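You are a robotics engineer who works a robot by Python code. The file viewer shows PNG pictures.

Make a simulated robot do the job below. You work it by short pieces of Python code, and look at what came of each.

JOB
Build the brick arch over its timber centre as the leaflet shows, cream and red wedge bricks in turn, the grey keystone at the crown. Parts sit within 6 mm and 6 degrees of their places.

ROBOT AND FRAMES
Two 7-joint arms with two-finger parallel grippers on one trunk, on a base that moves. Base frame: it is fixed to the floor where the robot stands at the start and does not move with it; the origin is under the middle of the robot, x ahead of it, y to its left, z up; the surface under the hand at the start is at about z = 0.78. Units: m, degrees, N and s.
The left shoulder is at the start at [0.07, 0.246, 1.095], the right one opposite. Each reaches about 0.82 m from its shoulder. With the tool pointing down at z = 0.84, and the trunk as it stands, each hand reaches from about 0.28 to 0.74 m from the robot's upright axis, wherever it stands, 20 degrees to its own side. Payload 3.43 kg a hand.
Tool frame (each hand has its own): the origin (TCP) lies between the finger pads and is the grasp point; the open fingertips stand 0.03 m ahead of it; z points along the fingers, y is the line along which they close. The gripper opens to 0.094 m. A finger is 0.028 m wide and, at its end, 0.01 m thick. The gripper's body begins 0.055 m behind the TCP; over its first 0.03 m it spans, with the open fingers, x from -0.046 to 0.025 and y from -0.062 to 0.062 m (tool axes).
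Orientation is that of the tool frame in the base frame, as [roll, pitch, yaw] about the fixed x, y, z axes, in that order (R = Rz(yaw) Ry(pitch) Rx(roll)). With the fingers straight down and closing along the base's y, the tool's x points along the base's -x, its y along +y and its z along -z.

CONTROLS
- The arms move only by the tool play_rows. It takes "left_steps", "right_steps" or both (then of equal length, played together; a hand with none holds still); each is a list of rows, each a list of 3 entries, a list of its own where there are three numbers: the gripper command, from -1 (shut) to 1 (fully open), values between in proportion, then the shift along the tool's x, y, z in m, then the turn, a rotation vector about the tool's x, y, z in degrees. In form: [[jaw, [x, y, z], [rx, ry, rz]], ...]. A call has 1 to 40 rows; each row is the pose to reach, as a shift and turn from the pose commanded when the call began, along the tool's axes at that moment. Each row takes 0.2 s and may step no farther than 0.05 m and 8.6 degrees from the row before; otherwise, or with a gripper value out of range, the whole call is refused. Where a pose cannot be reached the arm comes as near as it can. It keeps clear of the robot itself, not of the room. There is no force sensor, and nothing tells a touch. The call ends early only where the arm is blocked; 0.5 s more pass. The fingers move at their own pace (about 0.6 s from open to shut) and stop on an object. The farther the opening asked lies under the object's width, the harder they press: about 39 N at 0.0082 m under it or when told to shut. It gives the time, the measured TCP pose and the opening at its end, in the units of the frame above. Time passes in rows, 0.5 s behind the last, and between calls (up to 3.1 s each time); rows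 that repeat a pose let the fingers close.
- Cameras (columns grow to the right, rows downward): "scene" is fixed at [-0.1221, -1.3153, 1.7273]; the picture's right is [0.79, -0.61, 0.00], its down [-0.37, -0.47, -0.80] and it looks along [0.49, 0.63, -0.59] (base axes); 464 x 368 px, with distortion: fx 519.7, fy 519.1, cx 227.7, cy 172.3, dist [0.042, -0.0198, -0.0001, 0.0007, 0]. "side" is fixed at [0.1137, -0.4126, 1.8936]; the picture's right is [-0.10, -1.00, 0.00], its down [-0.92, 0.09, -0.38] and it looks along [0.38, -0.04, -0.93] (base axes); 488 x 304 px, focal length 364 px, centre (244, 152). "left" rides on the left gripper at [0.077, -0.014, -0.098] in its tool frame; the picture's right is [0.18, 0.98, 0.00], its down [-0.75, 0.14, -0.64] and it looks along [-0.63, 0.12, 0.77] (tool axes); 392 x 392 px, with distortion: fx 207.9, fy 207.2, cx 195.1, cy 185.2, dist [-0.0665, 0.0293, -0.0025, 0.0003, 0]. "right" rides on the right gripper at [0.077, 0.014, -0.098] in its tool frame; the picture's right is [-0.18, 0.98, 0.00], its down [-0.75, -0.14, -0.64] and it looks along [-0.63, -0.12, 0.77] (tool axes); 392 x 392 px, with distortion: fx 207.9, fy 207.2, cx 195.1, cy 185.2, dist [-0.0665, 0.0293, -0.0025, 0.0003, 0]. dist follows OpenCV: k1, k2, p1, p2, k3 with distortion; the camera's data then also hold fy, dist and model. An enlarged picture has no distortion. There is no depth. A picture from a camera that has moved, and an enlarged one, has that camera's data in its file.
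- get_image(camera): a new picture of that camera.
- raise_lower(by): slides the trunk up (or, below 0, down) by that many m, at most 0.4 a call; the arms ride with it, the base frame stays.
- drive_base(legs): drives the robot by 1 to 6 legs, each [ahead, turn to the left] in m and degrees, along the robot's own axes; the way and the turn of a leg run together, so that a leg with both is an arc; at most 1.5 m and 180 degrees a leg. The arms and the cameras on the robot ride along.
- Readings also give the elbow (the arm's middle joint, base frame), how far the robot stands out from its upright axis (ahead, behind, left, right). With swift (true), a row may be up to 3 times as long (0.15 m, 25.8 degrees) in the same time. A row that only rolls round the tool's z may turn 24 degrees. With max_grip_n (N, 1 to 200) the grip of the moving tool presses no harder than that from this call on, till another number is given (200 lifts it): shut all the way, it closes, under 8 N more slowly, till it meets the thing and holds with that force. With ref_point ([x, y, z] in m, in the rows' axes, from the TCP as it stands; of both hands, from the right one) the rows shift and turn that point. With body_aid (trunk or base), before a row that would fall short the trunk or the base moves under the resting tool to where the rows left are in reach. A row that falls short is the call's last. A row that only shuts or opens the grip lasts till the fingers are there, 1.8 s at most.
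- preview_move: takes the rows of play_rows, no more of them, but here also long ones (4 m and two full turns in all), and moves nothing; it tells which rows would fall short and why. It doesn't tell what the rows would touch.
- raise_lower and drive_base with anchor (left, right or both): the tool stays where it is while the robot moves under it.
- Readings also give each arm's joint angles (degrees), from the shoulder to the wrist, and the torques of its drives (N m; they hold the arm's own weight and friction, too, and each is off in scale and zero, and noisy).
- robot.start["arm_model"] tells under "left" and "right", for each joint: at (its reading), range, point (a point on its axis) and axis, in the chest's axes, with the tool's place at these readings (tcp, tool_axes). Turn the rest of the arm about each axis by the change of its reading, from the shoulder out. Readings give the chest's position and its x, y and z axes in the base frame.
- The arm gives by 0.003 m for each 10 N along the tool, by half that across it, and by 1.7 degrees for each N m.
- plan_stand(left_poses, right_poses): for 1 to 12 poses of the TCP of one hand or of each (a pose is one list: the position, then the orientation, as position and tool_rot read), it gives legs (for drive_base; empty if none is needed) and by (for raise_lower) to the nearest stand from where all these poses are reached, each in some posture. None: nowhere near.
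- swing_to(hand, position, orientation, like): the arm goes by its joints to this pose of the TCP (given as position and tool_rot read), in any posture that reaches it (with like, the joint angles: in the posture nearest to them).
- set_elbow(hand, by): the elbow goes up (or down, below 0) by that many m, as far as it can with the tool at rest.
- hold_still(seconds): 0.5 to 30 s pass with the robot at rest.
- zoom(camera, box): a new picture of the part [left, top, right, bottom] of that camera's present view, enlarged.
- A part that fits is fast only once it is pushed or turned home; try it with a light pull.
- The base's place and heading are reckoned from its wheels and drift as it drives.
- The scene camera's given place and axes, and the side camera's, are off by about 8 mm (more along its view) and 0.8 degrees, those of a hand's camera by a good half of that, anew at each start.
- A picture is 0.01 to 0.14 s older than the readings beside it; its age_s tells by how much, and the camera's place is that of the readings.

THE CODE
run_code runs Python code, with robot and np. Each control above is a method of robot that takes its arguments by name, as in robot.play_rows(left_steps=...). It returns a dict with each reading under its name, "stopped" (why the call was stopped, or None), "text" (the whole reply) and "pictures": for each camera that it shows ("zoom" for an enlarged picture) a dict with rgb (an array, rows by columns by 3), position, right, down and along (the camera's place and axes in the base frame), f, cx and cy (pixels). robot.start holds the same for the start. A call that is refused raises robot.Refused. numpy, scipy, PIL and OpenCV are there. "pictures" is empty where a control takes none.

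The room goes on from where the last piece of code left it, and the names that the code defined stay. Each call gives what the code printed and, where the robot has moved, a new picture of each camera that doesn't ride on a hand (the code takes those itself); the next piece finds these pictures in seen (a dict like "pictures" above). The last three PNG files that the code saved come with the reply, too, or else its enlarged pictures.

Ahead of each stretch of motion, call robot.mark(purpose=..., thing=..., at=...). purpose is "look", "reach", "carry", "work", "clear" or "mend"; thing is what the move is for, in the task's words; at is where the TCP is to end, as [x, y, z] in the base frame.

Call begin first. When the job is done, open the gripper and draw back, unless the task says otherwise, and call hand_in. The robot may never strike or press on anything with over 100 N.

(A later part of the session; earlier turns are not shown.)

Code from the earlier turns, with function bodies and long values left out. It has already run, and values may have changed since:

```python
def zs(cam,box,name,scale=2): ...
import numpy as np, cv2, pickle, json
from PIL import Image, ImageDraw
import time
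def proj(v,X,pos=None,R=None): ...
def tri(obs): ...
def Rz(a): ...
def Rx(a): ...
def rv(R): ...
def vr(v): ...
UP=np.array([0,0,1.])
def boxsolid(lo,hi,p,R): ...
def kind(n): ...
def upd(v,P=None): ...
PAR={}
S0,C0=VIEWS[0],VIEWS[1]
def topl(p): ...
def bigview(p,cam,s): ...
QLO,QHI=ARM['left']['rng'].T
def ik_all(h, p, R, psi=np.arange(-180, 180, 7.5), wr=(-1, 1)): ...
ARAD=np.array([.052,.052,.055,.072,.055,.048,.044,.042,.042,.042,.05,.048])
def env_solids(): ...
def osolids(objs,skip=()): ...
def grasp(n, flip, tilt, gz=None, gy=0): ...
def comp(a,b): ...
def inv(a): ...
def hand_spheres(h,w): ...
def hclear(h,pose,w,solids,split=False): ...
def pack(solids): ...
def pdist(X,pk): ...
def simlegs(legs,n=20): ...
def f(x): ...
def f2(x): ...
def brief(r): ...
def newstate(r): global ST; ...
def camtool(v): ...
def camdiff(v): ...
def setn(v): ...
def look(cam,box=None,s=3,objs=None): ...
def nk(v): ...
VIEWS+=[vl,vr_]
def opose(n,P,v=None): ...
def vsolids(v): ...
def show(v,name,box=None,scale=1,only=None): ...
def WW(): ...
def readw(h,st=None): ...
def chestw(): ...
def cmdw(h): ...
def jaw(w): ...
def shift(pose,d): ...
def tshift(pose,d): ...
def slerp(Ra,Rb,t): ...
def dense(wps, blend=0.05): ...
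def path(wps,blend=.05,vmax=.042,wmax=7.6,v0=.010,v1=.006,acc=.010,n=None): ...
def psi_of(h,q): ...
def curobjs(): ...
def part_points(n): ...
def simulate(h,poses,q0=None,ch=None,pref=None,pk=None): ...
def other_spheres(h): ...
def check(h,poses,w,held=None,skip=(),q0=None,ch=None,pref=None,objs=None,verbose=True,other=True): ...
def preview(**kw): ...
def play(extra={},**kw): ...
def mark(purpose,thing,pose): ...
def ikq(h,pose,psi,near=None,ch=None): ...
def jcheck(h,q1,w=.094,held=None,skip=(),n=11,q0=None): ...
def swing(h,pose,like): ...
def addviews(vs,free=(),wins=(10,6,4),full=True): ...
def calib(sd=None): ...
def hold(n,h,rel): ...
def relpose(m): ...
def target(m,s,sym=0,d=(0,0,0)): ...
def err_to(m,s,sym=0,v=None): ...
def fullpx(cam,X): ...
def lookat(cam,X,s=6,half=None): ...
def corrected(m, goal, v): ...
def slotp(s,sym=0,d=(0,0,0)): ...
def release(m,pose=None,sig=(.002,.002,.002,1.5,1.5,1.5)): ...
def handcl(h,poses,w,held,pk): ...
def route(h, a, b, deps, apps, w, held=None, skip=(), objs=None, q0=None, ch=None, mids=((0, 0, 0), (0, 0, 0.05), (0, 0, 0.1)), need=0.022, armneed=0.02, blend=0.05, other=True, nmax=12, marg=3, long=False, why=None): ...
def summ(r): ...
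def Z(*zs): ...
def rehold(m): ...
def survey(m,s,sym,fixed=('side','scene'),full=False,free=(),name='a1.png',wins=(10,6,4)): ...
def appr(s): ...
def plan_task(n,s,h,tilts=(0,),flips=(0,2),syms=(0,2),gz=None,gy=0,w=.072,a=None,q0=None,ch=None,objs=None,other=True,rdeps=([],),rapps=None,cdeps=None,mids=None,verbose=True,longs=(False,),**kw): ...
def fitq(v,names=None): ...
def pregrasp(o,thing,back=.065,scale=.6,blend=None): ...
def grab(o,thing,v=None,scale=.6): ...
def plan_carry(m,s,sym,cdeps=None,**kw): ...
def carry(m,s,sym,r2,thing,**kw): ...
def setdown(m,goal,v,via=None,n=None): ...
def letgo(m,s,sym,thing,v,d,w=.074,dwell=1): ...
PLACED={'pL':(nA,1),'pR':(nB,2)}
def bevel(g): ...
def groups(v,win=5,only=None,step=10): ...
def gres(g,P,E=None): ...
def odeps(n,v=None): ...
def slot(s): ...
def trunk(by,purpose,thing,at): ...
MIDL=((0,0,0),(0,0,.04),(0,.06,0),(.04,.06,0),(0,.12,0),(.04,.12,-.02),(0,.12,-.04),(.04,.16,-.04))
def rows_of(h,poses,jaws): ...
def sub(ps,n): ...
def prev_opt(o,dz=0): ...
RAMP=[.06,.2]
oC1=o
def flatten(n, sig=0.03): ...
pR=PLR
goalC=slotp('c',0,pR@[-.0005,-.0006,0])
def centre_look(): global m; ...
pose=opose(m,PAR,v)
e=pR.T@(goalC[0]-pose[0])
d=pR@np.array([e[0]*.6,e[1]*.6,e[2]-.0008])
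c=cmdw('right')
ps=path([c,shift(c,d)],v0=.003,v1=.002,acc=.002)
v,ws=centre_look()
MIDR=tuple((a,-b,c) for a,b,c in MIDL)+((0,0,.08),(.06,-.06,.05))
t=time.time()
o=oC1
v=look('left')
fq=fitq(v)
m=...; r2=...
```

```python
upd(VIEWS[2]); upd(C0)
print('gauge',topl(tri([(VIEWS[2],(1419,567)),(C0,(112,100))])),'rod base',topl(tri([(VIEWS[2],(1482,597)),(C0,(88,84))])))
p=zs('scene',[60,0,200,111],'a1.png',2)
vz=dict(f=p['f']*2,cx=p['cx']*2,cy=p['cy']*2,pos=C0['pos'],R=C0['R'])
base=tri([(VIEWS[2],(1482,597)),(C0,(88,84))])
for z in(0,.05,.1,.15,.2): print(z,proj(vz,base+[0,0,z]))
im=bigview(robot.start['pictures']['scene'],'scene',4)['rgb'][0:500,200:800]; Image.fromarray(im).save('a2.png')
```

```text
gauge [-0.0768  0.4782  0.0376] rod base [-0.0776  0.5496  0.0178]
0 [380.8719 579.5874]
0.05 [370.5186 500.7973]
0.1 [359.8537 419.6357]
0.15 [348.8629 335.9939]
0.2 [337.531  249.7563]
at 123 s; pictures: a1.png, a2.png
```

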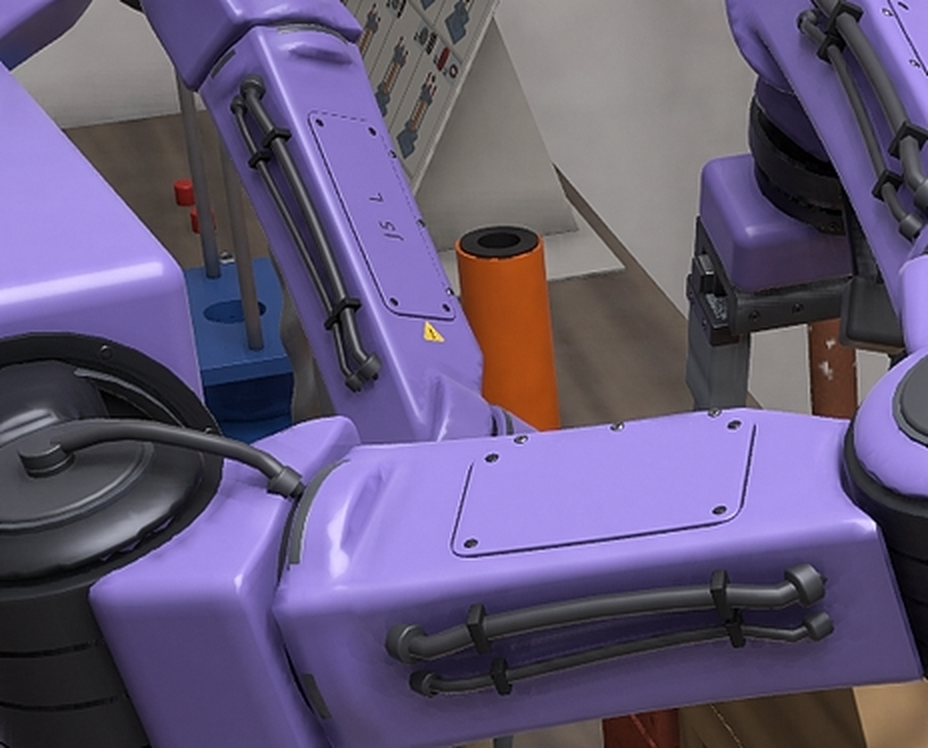

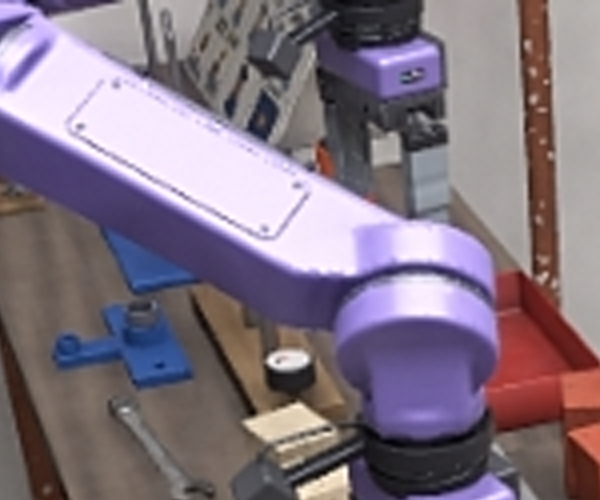

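```python
lib=r'''
_env0=env_solids
def env_solids():
    pp,pR=opose('PL',PAR); return _env0()+[boxsolid([-.15,.53,0],[.3,1.2,.2],pp,pR),boxsolid([-.14,.41,0],[-.02,.55,.05],pp,pR)]
def bedplane(n,sg,upper=True):
    # plane of a placed part's bed that faces the crown: point, normal
    p,R=opose(n,PAR); s=PAR['s_'+kind(n)]
    if kind(n)=='pier': return p+R[:,2]*s[2],R[:,2]
    return wedge_bed((p,R),s,sg,upper)
def wedge_bed(pose,s,sg,upper):
    p,R=pose; pR=opose('PL',PAR)[1]; tan=-sg*np.cross(R[:,2],pR[:,0]); k=np.sign(R[:,1]@tan)*(1 if upper else -1)
    a=np.arctan((s[1]-s[0])/2/s[3]); return p+R@[0,k*(s[0]+s[1])/4,s[3]/2],R@[0,k*np.cos(a),-np.sin(a)]
def prevslot(s): return ('b2' if s[1]=='1' else 'v%d'%(int(s[1])-1))+s[-1]
def arcc(): p,R=opose(PLACED['c'][0],PAR); return p+R[:,2]*PAR['s_CB'][2]
def vgoal(s,sym,apo=.1598,gap=.0005,du=0):
    sg={'L':1,'R':-1}[s[-1]]; q,nn=bedplane(PLACED[prevslot(s)][0],sg); pp,pR=opose('PL',PAR); sh=PAR['s_wedge']
    nl=pR.T@nn; th0=np.degrees(np.arctan2(-sg*nl[1],nl[2])); th=th0+np.degrees(np.arctan((sh[1]-sh[0])/2/sh[3]))
    R=pR@Rx(-sg*(90-th)); c=arcc(); c=c+pR[:,0]*(du-(c-pp)@pR[:,0]); p=c+R[:,2]*apo; tan=-sg*R[:,1]
    b,nb=wedge_bed((p,R),sh,sg,False); p=p+tan*(gap-(b-q)@nn)/(tan@nn)
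    return p,R@Rz(90*sym)
def vreport(n,s,v=None):
    sg={'L':1,'R':-1}[s[-1]]; p,R=opose(n,PAR,v); sh=PAR['s_wedge']; q,nn=bedplane(PLACED[prevslot(s)][0],sg); b,nb=wedge_bed((p,R),sh,sg,False); pp,pR=opose('PL',PAR)
    mid=p+R[:,2]*.05; sp=slot(s); e=mid-(sp[0]+sp[1][:,2]*.05); al=np.cross(nb,pR[:,0]); al*=np.sign(al@R[:,2])
    ang=min(np.linalg.norm(rv(R@(sp[1]@Rz(a)).T)) for a in(0,180))
    return '%s gap in/out %.2f %.2f apo %.2f | off nominal: u %.1f rad %.1f tan %.1f ang %.2f'%(s,(b-al*.05-q)@nn*1e3,(b+al*.05-q)@nn*1e3,(p-arcc())@R[:,2]*1e3,e@pR[:,0]*1e3,e@sp[1][:,2]*1e3,-sg*e@sp[1][:,1]*1e3,ang)
'''
open('lib16.py','w').write(lib); exec(lib)
ps=path(r2['wps'],r2['bl'],vmax=.036,acc=.008); L=check('left',ps,.06,held=(m,relpose(m)),verbose=False); print(len(ps),L[:,1:7].min(0),L[:-3,1:7].min(0)); r2['poses']=ps
t_=preview(left=(ps,-1)); print(t_)
if t_.startswith('every'):
    m,v,ws=carry(m,'v1L',o['sym'],r2,'the first cream wedge brick onto the left pier')
    print(vreport(m,'v1L',v),[fitq(x,[m]) for x in [v]+ws]); show(ws[0],'a2.png',scale=1.2)
```

```text
20 [  9.9459  19.76     6.0542  40.3165  40.3165 153.6311] [ 20.7888  19.76    10.1914  40.3165  40.3165 153.6311]
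every row is in reach
left t 127.5 stop None err mm [-0.3  0.5 -1.1] deg [ 0.25 -0.08  0.25] w 0.0603 psi 64 q [113.9, 69.2, 35.6, 102.9, 6.8, -66.2, -94.8] chest z 1.2145
n 570 med 0.423 inl 0.847
hand only [0.12 5.11 3.78] [0.3  0.11 0.27] | all [0.47 5.04 4.07] [0.13 0.08 0.47] | in hand [-0.023   0.0005  0.0664 -0.1504 -0.0773 -0.0727]
v1L gap in/out 4.85 4.90 apo 166.59 | off nominal: u 0.1 rad 5.5 tan 3.5 ang 0.49 [{'C1@hx': (89, 0.17)}, {'C1@hx': (84, 0.22)}, {}]
at 128 s; pictures: scene, side, a1.png, a2.png
```

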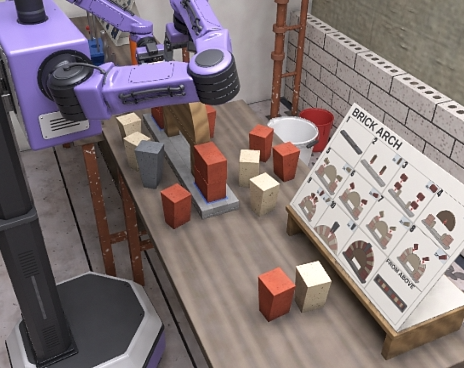

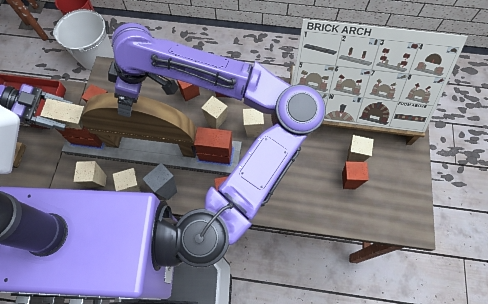

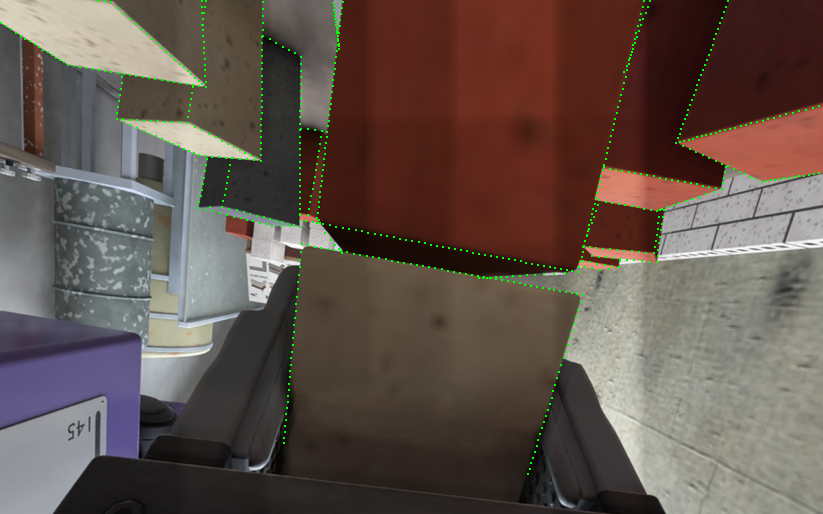

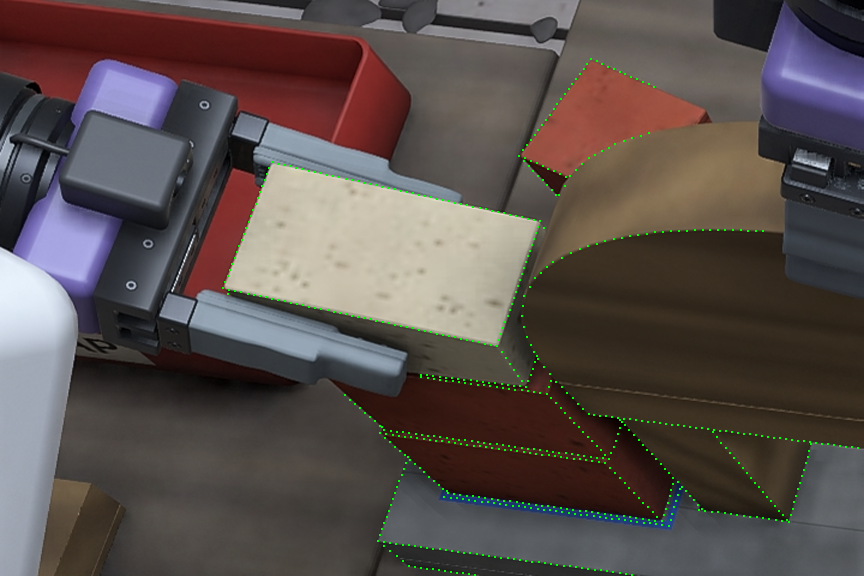

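```python
v=setdown(m,vgoal('v1L',o['sym'],apo=.1603,gap=.0002),v); print(vreport(m,'v1L',v)); show(v,'a1.png',scale=.6);
```

```text
left t 128.6 stop None err mm [-0.8  1.5 -1.3] deg [-0.15 -0.13  0.26] w 0.0603 psi 63 q [112.6, 68.3, 36.1, 102.9, 7.4, -65.5, -96.3] chest z 1.2145
n 506 med 0.429 inl 0.862
v1L gap in/out 0.96 0.37 apo 160.23 | off nominal: u -0.9 rad -0.9 tan 0.1 ang 0.26
at 129 s; pictures: scene, side, a1.png
```

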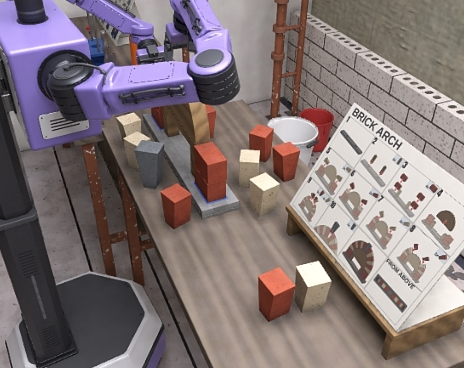

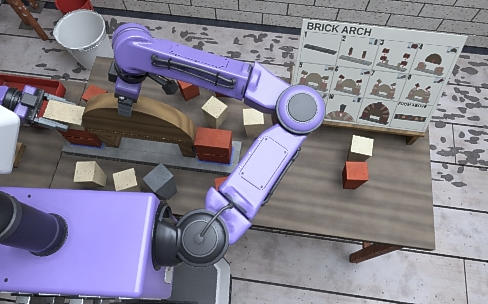

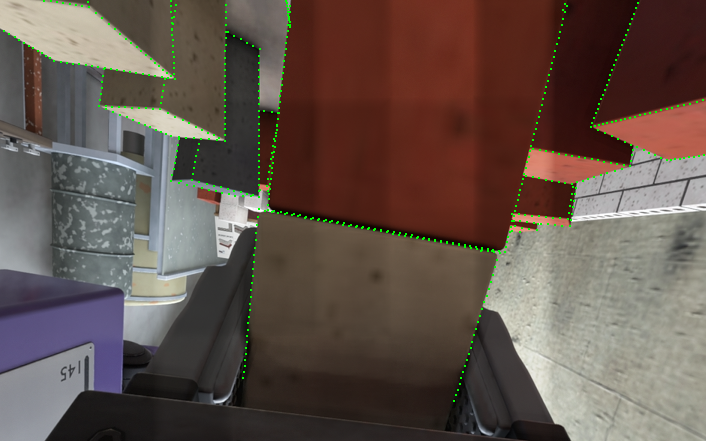

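```python
n=letgo(m,'v1L',o['sym'],'the first cream wedge brick',v,[-cmdw('left')[1][:,2]*.06+UP*.03],w=.08); print(vreport(n,'v1L'))
ob=curobjs()
for tl in(-20,-10,0,10,20):
    g=grasp('C4',0,tl,.072); pk=comp(ob['C4'],g); pkk=pack(osolids(ob,['C4'])+env_solids())
    for nm,pose in(('pick',pk),('place',comp(slotp('v1R',2),g))):
        p_,R_=comp(inv(chestw()),pose); r=ik_all('right',p_,R_,np.arange(-15,106,15.),(-1,)); cl=(pdist(r[2]@chestw()[1].T+chestw()[0],pkk)-ARAD).min(1)
        print(tl,nm,[(int(a),int(c*1000),int(mm),int(q[5])) for a,c,mm,q in zip(r[0],cl,r[3],r[1])])
```

```text
min clear [ 11.  42. 999.  62.  62. 252.]
left t 130.7 stop None err mm [-0.9 -0.1 -1.2] deg [-0.15 -0.13  0.26] w 0.0804 psi 70 q [124.3, 76.1, 34.0, 100.8, 6.0, -79.7, -83.3] chest z 1.2145
n 976 med 0.233 inl 0.938
C1@s v1L [-0.81 -0.75 -0.36] [ 0.06 -0.06  0.07] [{'C1@s': (116, 0.14)}, {'C1@s': (92, 0.16)}, {}]
v1L gap in/out 0.42 0.36 apo 160.31 | off nominal: u -0.9 rad -0.8 tan -0.2 ang 0.11
-20 pick [(-15, 42, 12, -33), (0, 42, 23, -22), (15, 42, 35, -14), (30, 42, 46, -16), (45, 42, 46, -26), (60, 42, 46, -37), (75, 42, 46, -50), (90, 42, 46, -62), (105, 42, 31, -75)]
-20 place [(-15, 48, 9, -154), (0, 43, 31, -132), (15, 42, 41, -117), (30, 42, 41, -105), (45, 43, 44, -96), (60, 45, 44, -89), (75, 49, 39, -85), (90, 54, 1, -84), (105, 57, 0, -87)]
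-10 pick [(-15, 45, 9, -31), (0, 45, 20, -23), (15, 32, 32, -23), (30, 23, 43, -29), (45, 26, 50, -39), (60, 28, 50, -51), (75, 29, 50, -63), (90, 30, 50, -75), (105, 31, 36, -87)]
-10 place [(-15, 48, 29, -134), (0, 46, 37, -117), (15, 45, 35, -104), (30, 46, 38, -92), (45, 47, 40, -84), (60, 50, 40, -78), (75, 52, 37, -75), (105, 57, 4, -81)]
0 pick [(-15, 35, 6, -36), (0, 42, 18, -33), (15, 43, 29, -36), (30, 38, 39, -43), (45, 36, 49, -53), (60, 34, 55, -64), (75, 34, 55, -76), (90, 34, 55, -88), (105, 33, 39, -100)]
0 place [(-15, 63, 35, -119), (0, 63, 32, -104), (15, 63, 32, -91), (30, 63, 35, -80), (45, 63, 35, -72), (60, 63, 35, -67), (75, 63, 35, -67), (90, 63, 1, -70), (105, 63, 7, -77)]
10 pick [(-15, 34, 4, -46), (0, 41, 15, -46), (15, 40, 25, -50), (30, 38, 35, -57), (45, 39, 44, -67), (60, 42, 51, -77), (75, 42, 56, -89), (90, 40, 59, -101), (105, 35, 42, -113)]
10 place [(-15, 95, 30, -106), (0, 95, 28, -92), (15, 95, 30, -79), (30, 95, 30, -69), (45, 95, 30, -61), (60, 95, 30, -58), (75, 95, 30, -59), (90, 95, 5, -65), (105, 95, 8, -74)]
20 pick [(-15, 35, 2, -59), (0, 38, 12, -60), (15, 40, 21, -65), (30, 41, 30, -72), (45, 42, 38, -81), (60, 43, 45, -91), (75, 42, 50, -102), (90, 38, 49, -114), (105, 32, 37, -126)]
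20 place [(-15, 90, 26, -94), (0, 90, 26, -80), (15, 90, 26, -67), (30, 90, 26, -57), (45, 90, 26, -51), (60, 90, 26, -50), (75, 90, 26, -53), (90, 90, 8, -62), (105, 90, 8, -73)]
at 131 s; pictures: scene, side, a2.png
```

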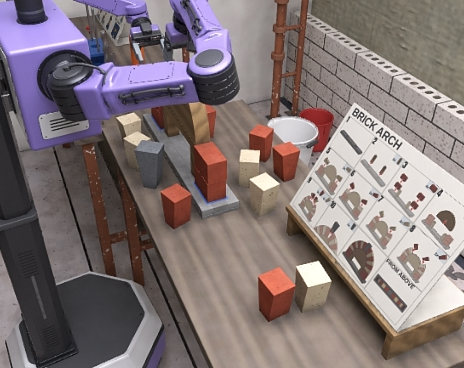

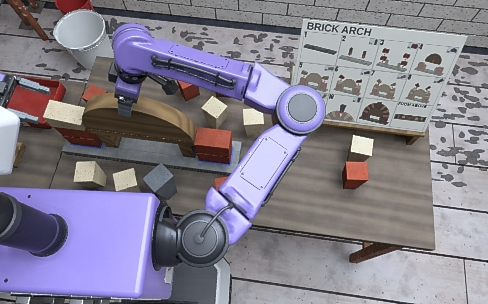

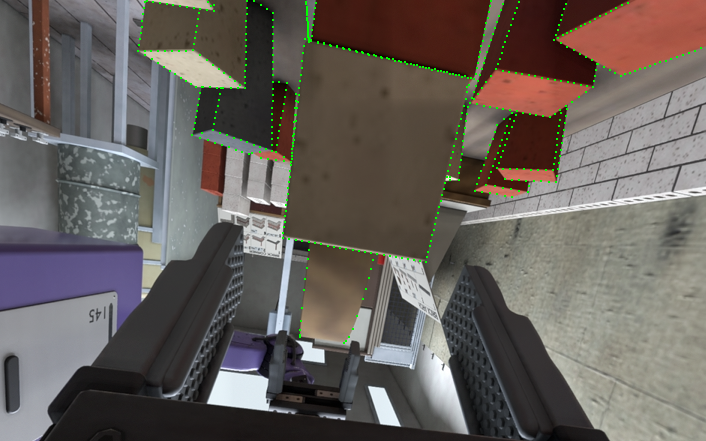

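```python
g=grasp('C4',0,15,.072); pk=comp(ob['C4'],g); print(hclear('right',pk,.074,osolids(ob,['C4'])+env_solids(),1))
top=shift(pk,[0,0,.17]); q1=ikq('right',top,45); print(q1); jcheck('right',q1,w=.074)
OP=plan_task('C4','v1R','right',tilts=(15,),flips=(0,),syms=(2,),gz=.072,w=.074,cdeps=Z(.06,.1,.14,.18),mids=MIDR[:5]+MIDR[-2:],a=top,q0=q1,rapps=Z(.08))
o=OP[0]; print([topl(w[0]).round(3).tolist() for w in o['r1']['wps']+o['r2']['wps']])
check('right',o['r2']['poses'],.06,held=('C4',inv(o['g'])),skip=['C4'],q0=o['r1']['q'],verbose=2);
```

```text
(np.float64(0.02303142918453474), np.float64(0.015843703549942675))
[123.8218  23.3538  40.4625  87.9847 -29.7716 -91.3019  14.6179]
0.0 [ 0.001 -0.028  0.359] [-180.   20. -103.] hand 15 arm 178 held 999 other 270
0.1 [ 0.009 -0.032  0.339] [ 178.   17. -106.] hand 6 arm 160 held 999 other 269
0.2 [ 0.019 -0.038  0.32 ] [ 176.   13. -108.] hand -3 arm 143 held 999 other 272
0.3 [ 0.029 -0.047  0.302] [ 174.    9. -110.] hand -15 arm 127 held 999 other 279
0.4 [ 0.041 -0.059  0.285] [ 173.    5. -113.] hand -27 arm 112 held 999 other 287
0.5 [ 0.054 -0.074  0.27 ] [ 173.    1. -116.] hand -20 arm 99 held 999 other 288
0.6 [ 0.068 -0.092  0.258] [ 173.   -3. -118.] hand -6 arm 90 held 999 other 293
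0.7 [ 0.083 -0.112  0.249] [ 174.   -6. -122.] hand 9 arm 83 held 999 other 303
0.8 [ 0.099 -0.135  0.243] [ 175.   -9. -125.] hand 26 arm 81 held 999 other 319
0.9 [ 0.115 -0.161  0.24 ] [ 177.  -12. -129.] hand 38 arm 84 held 999 other 339
1.0 [ 0.132 -0.188  0.242] [-180.  -15. -133.] hand 55 arm 92 held 999 other 363
#0 fl0 tilt15 sym2 [23. 16.  9. 28.] 
     R n9 len0.17 arm44/42 oth341 marg42 jump4 psi45 q[102, 19, 39, 78, -46, -74, 11] 
     C n18 len0.29 arm45/42 oth342 marg24 jump20 psi70 q[138, 84, 10, 116, 2, -56, -98]
[[0.132, -0.188, 0.242], [0.132, -0.188, 0.152], [0.132, -0.188, 0.072], [0.132, -0.188, 0.072], [0.132, -0.188, 0.132], [0.066, -0.219, 0.221], [-0.0, -0.249, 0.231], [-0.0, -0.234, 0.193]]
right   i fing body held  arm armW othr  psi marg jump   q
        0   28   26   10   45   42  342   45   42    1  103   19   39   79  -45  -75   12
        2   36   45   40   54   53  359   47   47    5  110   24   40   86  -44  -77   12
        4   33   34   38   79   79  387   57   43    8  116   41   44  101  -50  -70    5
        6   14   42   23  135  135  418   67   33    8  119   57   46  111  -52  -65   -7
        8   27   81    9  161  160  438   77   27    8  116   73   52  117  -49  -62  -22
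       10   39   86    4  153  153  449   82   24   10  112   84   54  120  -39  -59  -43
       11   37   82   11  138  138  455   82   24   14  124   88   40  120  -30  -58  -55
       12   41   78   18  123  123  458   85   24   20  143   93   21  120  -25  -61  -62
       14   40   66   21  110  110  462   87   26    6  142   98   18  118  -17  -65  -73
       16   16   39    7  103  103  455   72   27   12  143   86    7  116   -1  -57  -94
       17   11   34    5  101  101  453   70   28    5  138   84   10  116    2  -56  -98
at 131 s; pictures: none, as the robot has not moved
```

```python
lib=r'''
def simulate(h,poses,q0=None,ch=None,pref=None,pk=None):
    ch=ch or chestw(); q=np.array(ST[h+'_joint angles'] if q0 is None else q0,float); ps=psi_of(h,q); out=[]; ich=inv(ch)
    for pose in poses:
        p,R=comp(ich,pose); wr=(-1,1) if abs(q[5])<30 else (np.sign(q[5]),)
        r=ik_all(h,p,R,ps+np.r_[np.arange(-40,-20,2.5),np.arange(-20,20,.5),np.arange(20,40.1,2.5)],wr)
        if r is None: out.append(None); continue
        P_,Q,S,m=r; d=Q-q; mm=np.minimum(Q-QLO,QHI-Q); cost=(d**2).sum(1)+300*(np.clip(1-mm/12,0,None)**2).sum(1)
        i=np.argmin(cost); jump=abs(d[i]).max(); q=Q[i]; ps=P_[i]; cl=cw=9; Sw=S[i]@ch[1].T+ch[0]
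        if pk is not None:
            near=np.where((abs(P_-ps)<=20)&(np.sign(Q[:,5])==np.sign(q[5])))[0][::8]; cl=(pdist(Sw,pk)-ARAD).min(); cw=min(cl,(pdist(S[near]@ch[1].T+ch[0],pk)-ARAD).min())
        out.append(dict(q=q,psi=ps,m=m[i],jump=jump,cl=cl,cw=cw,S=Sw))
    return out
def route(h,a,b,deps,apps,w,held=None,skip=(),objs=None,q0=None,ch=None,mids=((0,0,0),(0,0,.05),(0,0,.1)),need=.02,armneed=.02,blend=.05,other=True,nmax=12,marg=3,long=False,why=None,ramp=None,rot=(.5,)):
    ob=objs or curobjs(); env=env_solids(); pk=pack(osolids(ob,skip)+env); pk2=pack(osolids(ob,skip)+env[2:]); C=[]; pR=opose('PL',PAR)[1]; zt=PAR['zt'][0]
    ra,rb,sl=ramp or ((.05,.012,.3) if held else (.03,.075,.3))
    for dp in deps:
        for ap in apps:
            for md in mids:
              for rt in (rot if np.any(md) or long else rot[:1]):
                A=[a]+[shift(a,d) for d in dp]; B=[shift(b,d) for d in ap]+[b]; M=[]
                if np.any(md) or long:
                    r=rv(B[0][1]@A[-1][1].T)
                    if long: r=r*(1-360/np.linalg.norm(r))
                    M=[((A[-1][0]+B[0][0])/2+pR@np.array(md,float),vr(r*rt)@A[-1][1])]
                wps=A+M+B; bl=[blend]*(len(A)-1)+[.15]*len(M)+[blend]*(len(B)-1)
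                ln=sum(np.linalg.norm(wps[i+1][0]-wps[i][0]) for i in range(len(wps)-1)); C.append((ln+abs(rt-.5)*.05,wps,bl))
    C.sort(key=lambda c:c[0]); tried=0; Hs,nf=hand_spheres(h,w)
    if held is not None: pts=part_points(held[0])@held[1][1].T+held[1][0]
    for ln,wps,bl in C:
        D=dense(wps,np.array(bl)); D=D[::4]+[D[-1]]; P=np.array([p for p,R in D]); RR=np.array([R for p,R in D])
        da=np.linalg.norm(P-P[0],axis=1); db=np.linalg.norm(P-P[-1],axis=1); ok=True
        def fine(x): return not (x<np.minimum(need,np.minimum(x[0]-.003+sl*np.clip(da-ra,0,None),x[-1]-.003+sl*np.clip(db-rb,0,None)))).any()
        if held is not None:
            Y=np.einsum('nij,kj->nki',RR,pts)+P[:,None]; ok=fine(pdist(Y,pk2).min(1)) and fine(Y[...,2].min(1)-zt)
        if ok:
            d=pdist(np.einsum('nij,kj->nki',RR,Hs[:,:3])+P[:,None],pk)-Hs[:,3]; ok=fine(d[:,:nf].min(1)) and fine(d[:,nf:].min(1))
        if not ok:
            if why is not None: why.append('hand')
            continue
        ps=path(wps,np.array(bl),vmax=.038,acc=.008); L=check(h,ps,w,held,skip,q0,ch,objs=ob,verbose=False,other=other); tried+=1
        bad=None
        if np.isnan(L[:,4]).any(): bad='ik'
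        elif L[:,4].min()<=armneed*1000: bad='arm'
        elif L[:,6].min()<=30: bad='other'
        elif L[1:,8].min()<=min(marg,L[0,8]): bad='limit'
        elif L[:,9].max()>=24: bad='jump'
        elif L[:,13].min()<24: bad='stretch'
        if bad is None: return dict(poses=ps,L=L,len=ln,q=L[-1,10:],wps=wps,bl=np.array(bl))
        if why is not None: why.append(bad)
        if tried>=nmax: break
    return None
def wl(r): return [topl(w[0]).round(3).tolist() for w in r['wps']]
'''
open('lib17.py','w').write(lib); exec(lib)
t=time.time(); MR=((0,0,0),(0,0,.04),(0,0,.08),(.04,0,.04),(.05,-.05,0),(.05,-.05,.04),(.06,0,.08))
OP=plan_task('C4','v1R','right',tilts=(0,10,20),flips=(0,),syms=(2,),gz=.072,w=.074,cdeps=Z(.06,.1,.14,.18),mids=MR,rdeps=([],[UP*.02])); print(time.time()-t)
for o in OP: print(o['tl'],wl(o['r1']),wl(o['r2']),prev_opt(o))
```

```text
0 20 2 no carry {'hand': 43, 'jump': 12}
#0 fl0 tilt0 sym2 [31. 24. 11. 25.] 
     R n17 len0.45 arm34/34 oth278 marg28 jump5 psi83 q[78, 42, 78, 89, -75, -83, 18] 
     C n20 len0.37 arm34/34 oth375 marg32 jump14 psi72 q[64, 85, 79, 109, 17, -67, -107]
#1 fl0 tilt10 sym2 [25. 20.  9. 25.] 
     R n17 len0.45 arm42/38 oth277 marg28 jump5 psi79 q[82, 35, 73, 82, -68, -93, 22] 
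     C n20 len0.37 arm47/43 oth360 marg29 jump19 psi73 q[102, 87, 46, 114, 4, -60, -99]
12.058247327804565
0 [[-0.0, -0.028, 0.361], [0.066, -0.108, 0.367], [0.132, -0.188, 0.292], [0.132, -0.188, 0.132], [0.132, -0.188, 0.072]] [[0.132, -0.188, 0.072], [0.132, -0.188, 0.172], [0.106, -0.233, 0.246], [-0.0, -0.278, 0.239], [-0.0, -0.234, 0.193]] every row is in reach
10 [[-0.0, -0.028, 0.361], [0.068, -0.104, 0.366], [0.137, -0.179, 0.291], [0.137, -0.179, 0.131], [0.132, -0.188, 0.072]] [[0.132, -0.188, 0.072], [0.132, -0.188, 0.172], [0.116, -0.269, 0.241], [-0.0, -0.249, 0.231], [-0.0, -0.234, 0.193]] every row is in reach
at 131 s; pictures: scene, side
```

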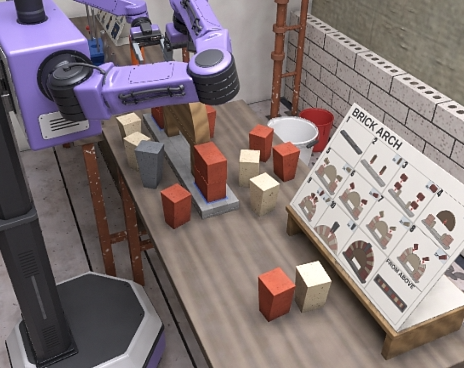

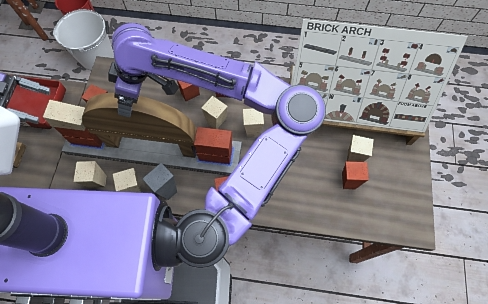

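```python
src=open('lib13.py').read(); a=src.index('def pregrasp'); b=src.index('def grab')
lib=src[a:b].replace("v1=.012)","vmax=.04,acc=.009,v1=.012)"); exec(lib); open('lib17.py','a').write(lib)
o=OP[1]; v=pregrasp(o,'the second cream wedge brick')
```

```text
min clear [  9.  52. 999.  57.  57. 277.] psi 79.0
right t 134.2 stop None err mm [-0.4 -0.7 -2.1] deg [-0.02 -0.01  0.03] w 0.0744 psi 79 q [88.6, 35.6, 73.4, 85.2, -60.1, -99.3, 25.5] chest z 1.2119
n 339 med 0.439 inl 0.891
{'P3@s': (27, 0.94), 'P4@s': (51, 0.18), 'R3': (8, 0.17), 'R4': (36, 0.39), 'C4': (98, 0.65), 'C5': (40, 0.47), 'B@s': (40, 0.45), 'PL': (39, 0.24)}
at 134 s; pictures: scene, side, a1.png
```

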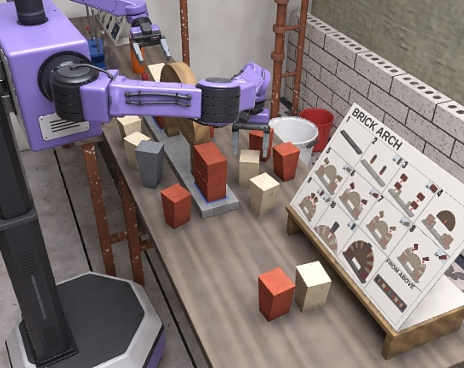

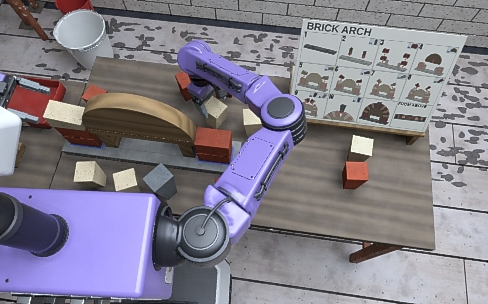

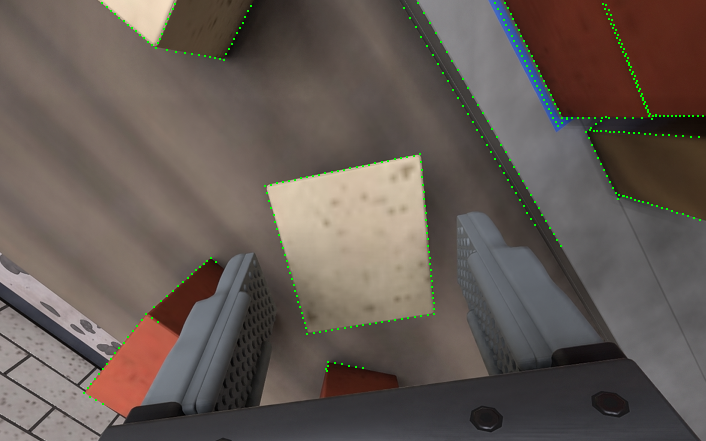

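```python
lib=r'''
def pick_carry(o,v,thing,thing2,**kw):
    h=o['h']; n=o['n']; fq=fitq(v)
    if n not in fq or fq[n][0]<50 or fq[n][1]>1.2: print('part not confirmed',fq); return None,None,None
    m=grab(o,thing,v,scale=.4)
    if m is None: return None,None,None
    r2=plan_carry(m,o['s'],o['sym'],**kw)
    if r2 and r2['ok'] and .057<ST[h+'_width']<.063 and fitq(VIEWS[-1],[m])[m][0]>50:
        m,v,ws=carry(m,o['s'],o['sym'],r2,thing2)
        if o['s'][0]=='v': print(vreport(m,o['s'],v),[fitq(x,[m]) for x in [v]+ws])
        show(ws[0],'a3.png'); return m,v,ws
    print('stopped after the grip'); return m,None,None
'''
open('lib17.py','a').write(lib); exec(lib)
m,v,ws=pick_carry(o,v,'the second cream wedge brick','the second cream wedge brick onto the right pier',cdeps=Z(.06,.1,.14,.18),mids=MR)
```

```text
min clear [  9.  21. 999.  42.  38. 355.]
right t 136.4 stop None err mm [-1.1  1.9 -1.2] deg [ 0.25  0.27 -0.04] w 0.0604 psi 79 q [81.7, 34.6, 73.0, 81.7, -66.9, -92.8, 21.8] chest z 1.2149
n 278 med 0.402 inl 0.899
C4@h in hand [-0.0141 -0.8099  0.5437] [ 0.3052 -0.1476  0.1478] {'C4@h': (118, 0.7)}
n19 len0.35 arm47/42 oth360 marg30 jump13 psi75 q[62, 87, 87, 113, 1, -61, -96] clear [ 13.  29.   5.  47.  42. 360.] [[0.133, -0.188, 0.073], [0.133, -0.188, 0.133], [0.106, -0.233, 0.226], [-0.0, -0.279, 0.239], [-0.0, -0.234, 0.194]] every row is in reach
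right t 140.6 stop None err mm [ 2.   0.3 -0.9] deg [-0.2   0.21  0.12] w 0.0604 psi 75 q [68.1, 87.4, 80.7, 113.4, 1.1, -60.5, -95.9] chest z 1.2145
n 337 med 0.401 inl 0.849
hand only [ 0.91 -1.85  4.4 ] [-0.23  0.05 -0.03] | all [ 1.07 -2.15  4.48] [-0.16  0.03 -0.12] | in hand [-0.0125 -0.001   0.0712  0.4343 -0.2208  0.1149]
v1R gap in/out 5.24 5.35 apo 161.50 | off nominal: u 1.0 rad 2.7 tan 4.3 ang 0.20 [{'C4@hx': (94, 0.73)}, {'C4@hx': (77, 0.29)}, {'C4@hx': (8, 0.18)}]
at 141 s; pictures: scene, side, a2.png, a1.png, a3.png
```

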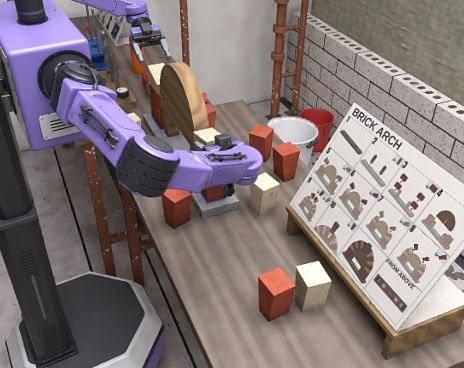

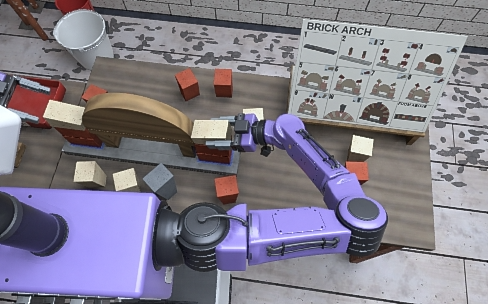

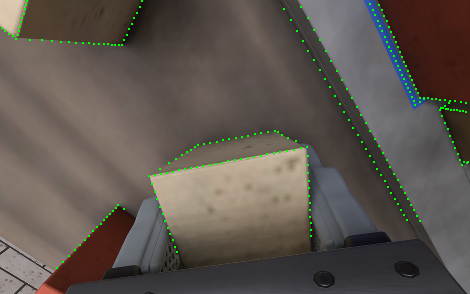

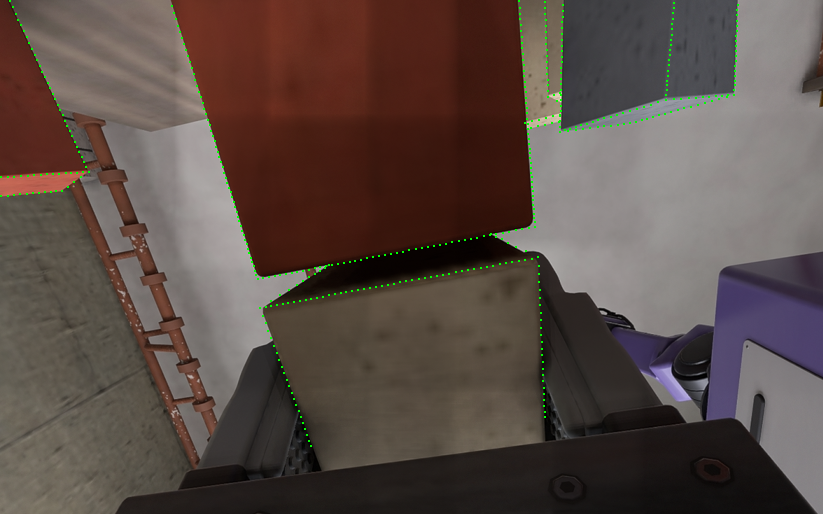

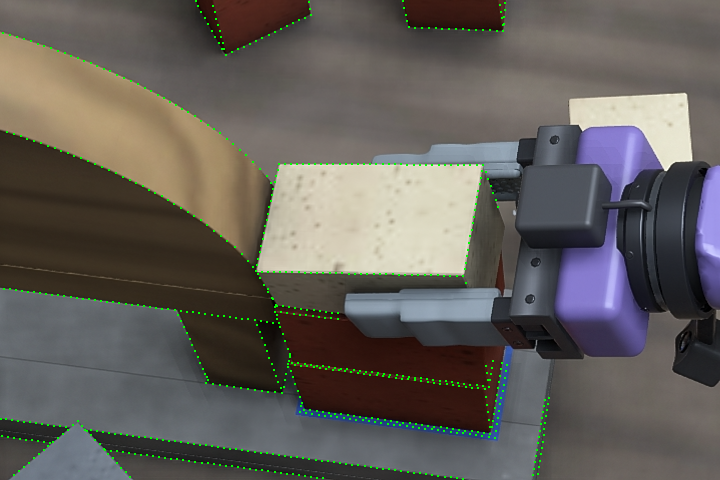

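```python
lib=r'''
def lay(m,o,v,thing,apo,gap=.0002,ret=None,lim=1.4):
    s=o['s']; h=o['h']; v=setdown(m,vgoal(s,o['sym'],apo=apo,gap=gap),v); rep=vreport(m,s,v); print(rep)
    t=rep.split(); gi,go=float(t[3]),float(t[4]); du=float(t[11])
    if min(gi,go)>lim or abs(du)>2.5: print('not seated'); show(v,'a2.png',scale=.6); return None,v
    n=letgo(m,s,o['sym'],thing,v,ret or [-cmdw(h)[1][:,2]*.06+UP*.03],w=.08)
    if n: print(vreport(n,s))
    return n,v
'''
open('lib17.py','a').write(lib); exec(lib)
n,v=lay(m,o,v,'the second cream wedge brick',.1597)
ML=tuple((a,-b,c) for a,b,c in MR)+((.08,.05,.04),(.08,.05,.1))
t=time.time(); OP=plan_task('R2','v2L','left',tilts=(-10,0,10,20,30),gz=.075,w=.072,cdeps=Z(.06,.1,.14,.18),mids=ML,rdeps=([],)); print(time.time()-t)
for o_ in OP[:3]: print(o_['tl'],wl(o_['r1']),wl(o_['r2']),prev_opt(o_))
```

```text
right t 141.6 stop None err mm [ 0.9  0.8 -0.7] deg [ 0.08 -0.02 -0.07] w 0.0604 psi 75 q [67.6, 86.9, 80.2, 112.8, 2.0, -60.4, -97.6] chest z 1.2147
n 316 med 0.45 inl 0.88
v1R gap in/out 0.58 -0.02 apo 160.08 | off nominal: u -0.2 rad 1.3 tan -0.5 ang 0.31
min clear [ 13.  34. 999. 102. 102. 457.]
right t 143.6 stop None err mm [ 2.1  0.5 -2.3] deg [-0.01  0.   -0.17] w 0.0802 psi 76 q [72.0, 95.4, 82.7, 111.9, 4.8, -73.6, -88.1] chest z 1.2145
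n 876 med 0.278 inl 0.925
C4@s v1R [-0.17 -1.39 -0.07] [ 0.1  -0.04 -0.01] [{'C4@s': (108, 0.36)}, {'C4@s': (97, 0.29)}, {}]
v1R gap in/out 0.68 0.34 apo 160.19 | off nominal: u -0.2 rad 1.4 tan -0.3 ang 0.11
0.01972794532775879
at 144 s; pictures: scene, side, a2.png
```

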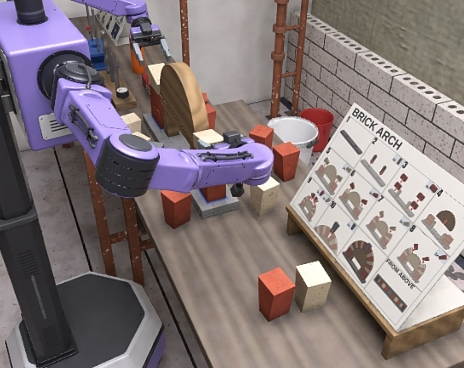

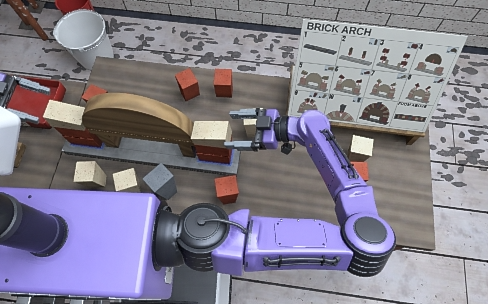

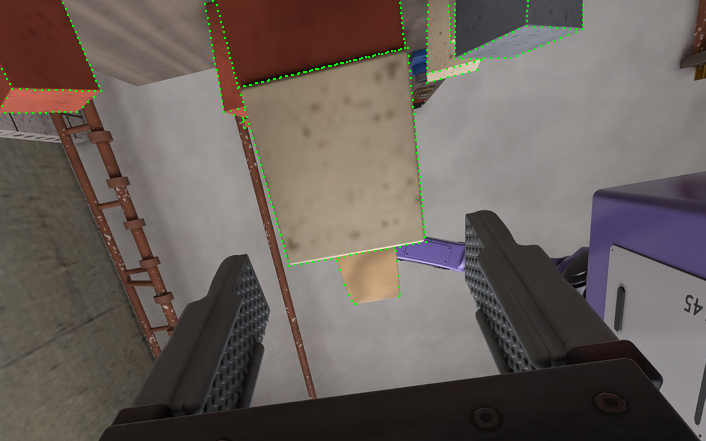

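```python
ob=curobjs()
def table(n,h,ob,ws=(.068,),tilts=(-30,-20,-10,0,10,20,30,40),gz=.075,gy=0,ch=None):
    sol=osolids(ob,[n])+env_solids(); pkk=pack(sol); ch=ch or chestw()
    for fl in(0,2):
        for tl in tilts:
            pk=comp(ob[n],grasp(n,fl,tl,gz,gy)); cl=[hclear(h,pk,w,sol,1) for w in ws]; p_,R_=comp(inv(ch),pk); r=ik_all(h,p_,R_,np.arange(0,106,15.),(-1,))
            a='-' if r is None else ' '.join('%d:%d'%(a,c*1000) for a,c,mm in zip(r[0],(pdist(r[2]@ch[1].T+ch[0],pkk)-ARAD).min(1),r[3]) if mm>4)
            print(n,fl,tl,'wrist',topl(pk[0]-pk[1][:,2]*.19).round(2),'fing',[round(c[0]*1000) for c in cl],'body',round(cl[0][1]*1000),'arm',a)
table('R2','left',ob,(.068,.072))
o2=dict(ob); o2.pop('R2'); o2['R2@x']=slotp('v2L'); o2['C2']=slotp('v3L'); print('R1 at step 8'); table('R1','left',o2,(.074,))
```

```text
R2 0 -30 wrist [0.02 0.11 0.24] fing [11, 9] body -33 arm 0:-52 15:-57 30:-61 45:-60 60:-59 75:-59 90:-58 105:-58
R2 0 -20 wrist [0.05 0.11 0.25] fing [10, 8] body -37 arm 0:-53 15:-54 30:-54 45:-54 60:-54 75:-54 90:-54 105:-54
R2 0 -10 wrist [0.08 0.11 0.26] fing [8, 6] body -36 arm 0:-7 15:-16 30:-19 45:-20 60:-21 75:-21 90:-21 105:-21
R2 0 0 wrist [0.11 0.12 0.26] fing [6, 4] body -18 arm 0:6 15:4 30:8 45:11 60:11 75:10 90:6 105:0
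R2 0 10 wrist [0.14 0.12 0.26] fing [4, 2] body 2 arm 0:20 15:27 30:31 45:29 60:26 75:24 90:21 105:8
R2 0 20 wrist [0.18 0.12 0.25] fing [2, 0] body 14 arm 0:36 15:40 30:40 45:38 60:36 75:33 90:29 105:14
R2 0 30 wrist [0.21 0.13 0.24] fing [0, -1] body 12 arm 0:30 15:31 30:31 45:30 60:29 75:27 90:24 105:18
R2 0 40 wrist [0.23 0.13 0.22] fing [-2, -3] body 9 arm -
R2 2 -30 wrist [0.21 0.13 0.24] fing [0, -1] body 14 arm 0:30 15:31 30:31 45:30 60:29 75:27 90:24 105:18
R2 2 -20 wrist [0.18 0.12 0.25] fing [2, 0] body 21 arm 0:36 15:40 30:40 45:38 60:36 75:33 90:29 105:14
R2 2 -10 wrist [0.14 0.12 0.26] fing [4, 2] body 27 arm 0:20 15:27 30:31 45:29 60:26 75:24 90:21 105:8
R2 2 0 wrist [0.11 0.12 0.26] fing [6, 4] body 30 arm 0:6 15:4 30:8 45:11 60:11 75:10 90:6 105:0
R2 2 10 wrist [0.08 0.11 0.26] fing [8, 6] body 14 arm 0:-7 15:-16 30:-19 45:-20 60:-21 75:-21 90:-21 105:-21
R2 2 20 wrist [0.05 0.11 0.25] fing [10, 8] body -2 arm 0:-53 15:-54 30:-54 45:-54 60:-54 75:-54 90:-54 105:-54
R2 2 30 wrist [0.02 0.11 0.24] fing [11, 9] body -25 arm 0:-52 15:-57 30:-61 45:-60 60:-59 75:-59 90:-58 105:-58
R2 2 40 wrist [-0.01  0.1   0.22] fing [10, 9] body -46 arm 15:-59 30:-59 45:-59 60:-59 75:-59 90:-59 105:-59
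R1 at step 8
R1 0 -30 wrist [0.1  0.11 0.24] fing [26] body 19 arm 0:-16 15:-18 30:-21 45:-31 60:-45 75:-47 90:-51 105:-49
R1 0 -20 wrist [0.11 0.14 0.25] fing [25] body 24 arm 0:-11 15:-12 30:-23 45:-24 60:-27 75:-32 90:-37 105:-42
R1 0 -10 wrist [0.12 0.17 0.26] fing [24] body 29 arm 0:-10 15:-14 30:-16 45:-19 60:-22 75:-27 90:-32 105:-37
R1 0 0 wrist [0.13 0.2  0.26] fing [23] body 33 arm 0:-6 15:-4 30:-8 45:-5 60:-11 75:-9 90:-12 105:-20
R1 0 10 wrist [0.14 0.23 0.26] fing [22] body 37 arm 0:7 15:5 30:2 45:6 60:9 75:5 90:1 105:-2
R1 0 20 wrist [0.15 0.26 0.25] fing [21] body 40 arm 0:18 15:14 30:18 45:25 60:20 75:15 90:10 105:7
R1 0 30 wrist [0.15 0.29 0.24] fing [22] body 44 arm 0:24 15:27 30:36 45:31 60:30 75:25 90:20 105:16
R1 0 40 wrist [0.16 0.32 0.22] fing [21] body 42 arm 0:32 15:29 30:35 45:43 60:40 75:35 90:30 105:27
R1 2 -30 wrist [0.15 0.29 0.24] fing [22] body 30 arm 0:24 15:27 30:36 45:31 60:30 75:25 90:20 105:16
R1 2 -20 wrist [0.15 0.26 0.25] fing [21] body 34 arm 0:18 15:14 30:18 45:25 60:20 75:15 90:10 105:7
R1 2 -10 wrist [0.14 0.23 0.26] fing [22] body 31 arm 0:7 15:5 30:2 45:6 60:9 75:5 90:1 105:-2
R1 2 0 wrist [0.13 0.2  0.26] fing [23] body 27 arm 0:-6 15:-4 30:-8 45:-5 60:-11 75:-9 90:-12 105:-20
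R1 2 10 wrist [0.12 0.17 0.26] fing [24] body 23 arm 0:-10 15:-14 30:-16 45:-19 60:-22 75:-27 90:-32 105:-37
R1 2 20 wrist [0.11 0.14 0.25] fing [25] body 18 arm 0:-11 15:-12 30:-23 45:-24 60:-27 75:-32 90:-37 105:-42
R1 2 30 wrist [0.1  0.11 0.24] fing [26] body 14 arm 0:-16 15:-18 30:-21 45:-31 60:-45 75:-47 90:-51 105:-49
R1 2 40 wrist [0.09 0.09 0.22] fing [27] body 10 arm 15:-22 30:-26 45:-33 60:-49 75:-55 90:-48 105:-52
at 144 s; pictures: none, as the robot has not moved
```

```python
sol=osolids(ob,['R2'])+env_solids(); pkk=pack(sol); ch=chestw()
for tl in(-13,-16,-20):
    for gz in(.072,.08,.085):
        row=[]
        for gy in(-.008,-.004,0,.004,.008):
            pk=comp(ob['R2'],grasp('R2',2,tl,gz,gy)); f,b=hclear('left',pk,.068,sol,1); p_,R_=comp(inv(ch),pk); r=ik_all('left',p_,R_,np.array([45.,70.]),(-1,))
            row.append('gy%d: f%.1f b%d arm%s'%(gy*1000,f*1000,b*1000,((pdist(r[2]@ch[1].T+ch[0],pkk)-ARAD).min(1)*1000).round().astype(int)))
        print(tl,gz,' | '.join(row))
print(topl(ob['R2'][0]+ob['R2'][1][:,1]*.01)-topl(ob['R2'][0]))
```

```text
-13 0.072 gy-8: f0.3 b22 arm[29 28] | gy-4: f1.9 b22 arm[30 29] | gy0: f3.5 b22 arm[30 30] | gy4: f5.1 b22 arm[31 30] | gy8: f6.7 b22 arm[32 27]
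-13 0.08 gy-8: f1.4 b30 arm[35 34] | gy-4: f3.0 b30 arm[36 34] | gy0: f4.6 b30 arm[36 34] | gy4: f5.3 b30 arm[35 31] | gy8: f5.7 b30 arm[32 27]
-13 0.085 gy-8: f0.8 b35 arm[39 37] | gy-4: f2.4 b35 arm[39 37] | gy0: f4.0 b35 arm[38 34] | gy4: f5.6 b35 arm[35 31] | gy8: f7.1 b35 arm[31 27]
-16 0.072 gy-8: f-0.2 b20 arm[35 30] | gy-4: f1.3 b20 arm[32 27] | gy0: f2.9 b20 arm[29 27] | gy4: f4.5 b20 arm[28 28] | gy8: f6.1 b20 arm[29 28]
-16 0.08 gy-8: f1.1 b28 arm[35 31] | gy-4: f2.6 b28 arm[32 31] | gy0: f4.2 b28 arm[33 32] | gy4: f4.5 b28 arm[34 33] | gy8: f5.1 b28 arm[35 33]
-16 0.085 gy-8: f0.4 b33 arm[35 34] | gy-4: f2.0 b33 arm[36 35] | gy0: f3.6 b33 arm[37 35] | gy4: f5.2 b33 arm[38 36] | gy8: f6.8 b33 arm[38 36]
-20 0.072 gy-8: f-0.9 b18 arm[44 40] | gy-4: f0.6 b18 arm[42 37] | gy0: f2.2 b18 arm[39 34] | gy4: f3.8 b18 arm[36 31] | gy8: f4.7 b18 arm[33 28]
-20 0.08 gy-8: f0.6 b26 arm[44 40] | gy-4: f2.2 b26 arm[41 37] | gy0: f3.3 b26 arm[39 34] | gy4: f3.3 b26 arm[36 31] | gy8: f4.4 b26 arm[33 29]
-20 0.085 gy-8: f-0.0 b31 arm[44 40] | gy-4: f1.6 b31 arm[41 37] | gy0: f3.1 b31 arm[38 34] | gy4: f4.7 b31 arm[36 32] | gy8: f6.3 b31 arm[33 32]
[-0.0099 -0.001   0.    ]
at 144 s; pictures: none, as the robot has not moved
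```

```python
t=time.time(); ML2=ML+((.08,.1,0),(.1,.06,.04))
OP=plan_task('R2','v2L','left',tilts=(-13,),flips=(2,),gz=.08,gy=.002,w=.068,cdeps=Z(.06,.1,.13,.16),mids=ML2,rdeps=([],),longs=(False,True),nmax=8); print(time.time()-t)
for o_ in OP[:3]: print(o_['sym'],wl(o_['r1']),wl(o_['r2']),prev_opt(o_))
if OP:
    o=OP[0]; check('left',o['r1']['poses'],.068,verbose=2); check('left',o['r2']['poses'],.06,held=('R2',inv(o['g'])),skip=['R2'],q0=o['r1']['q'],verbose=2)
```

```text
2 -13 0 no carry {'hand': 440}
2 -13 2 no carry {'hand': 440}
29.940138816833496
at 144 s; pictures: none, as the robot has not moved
```

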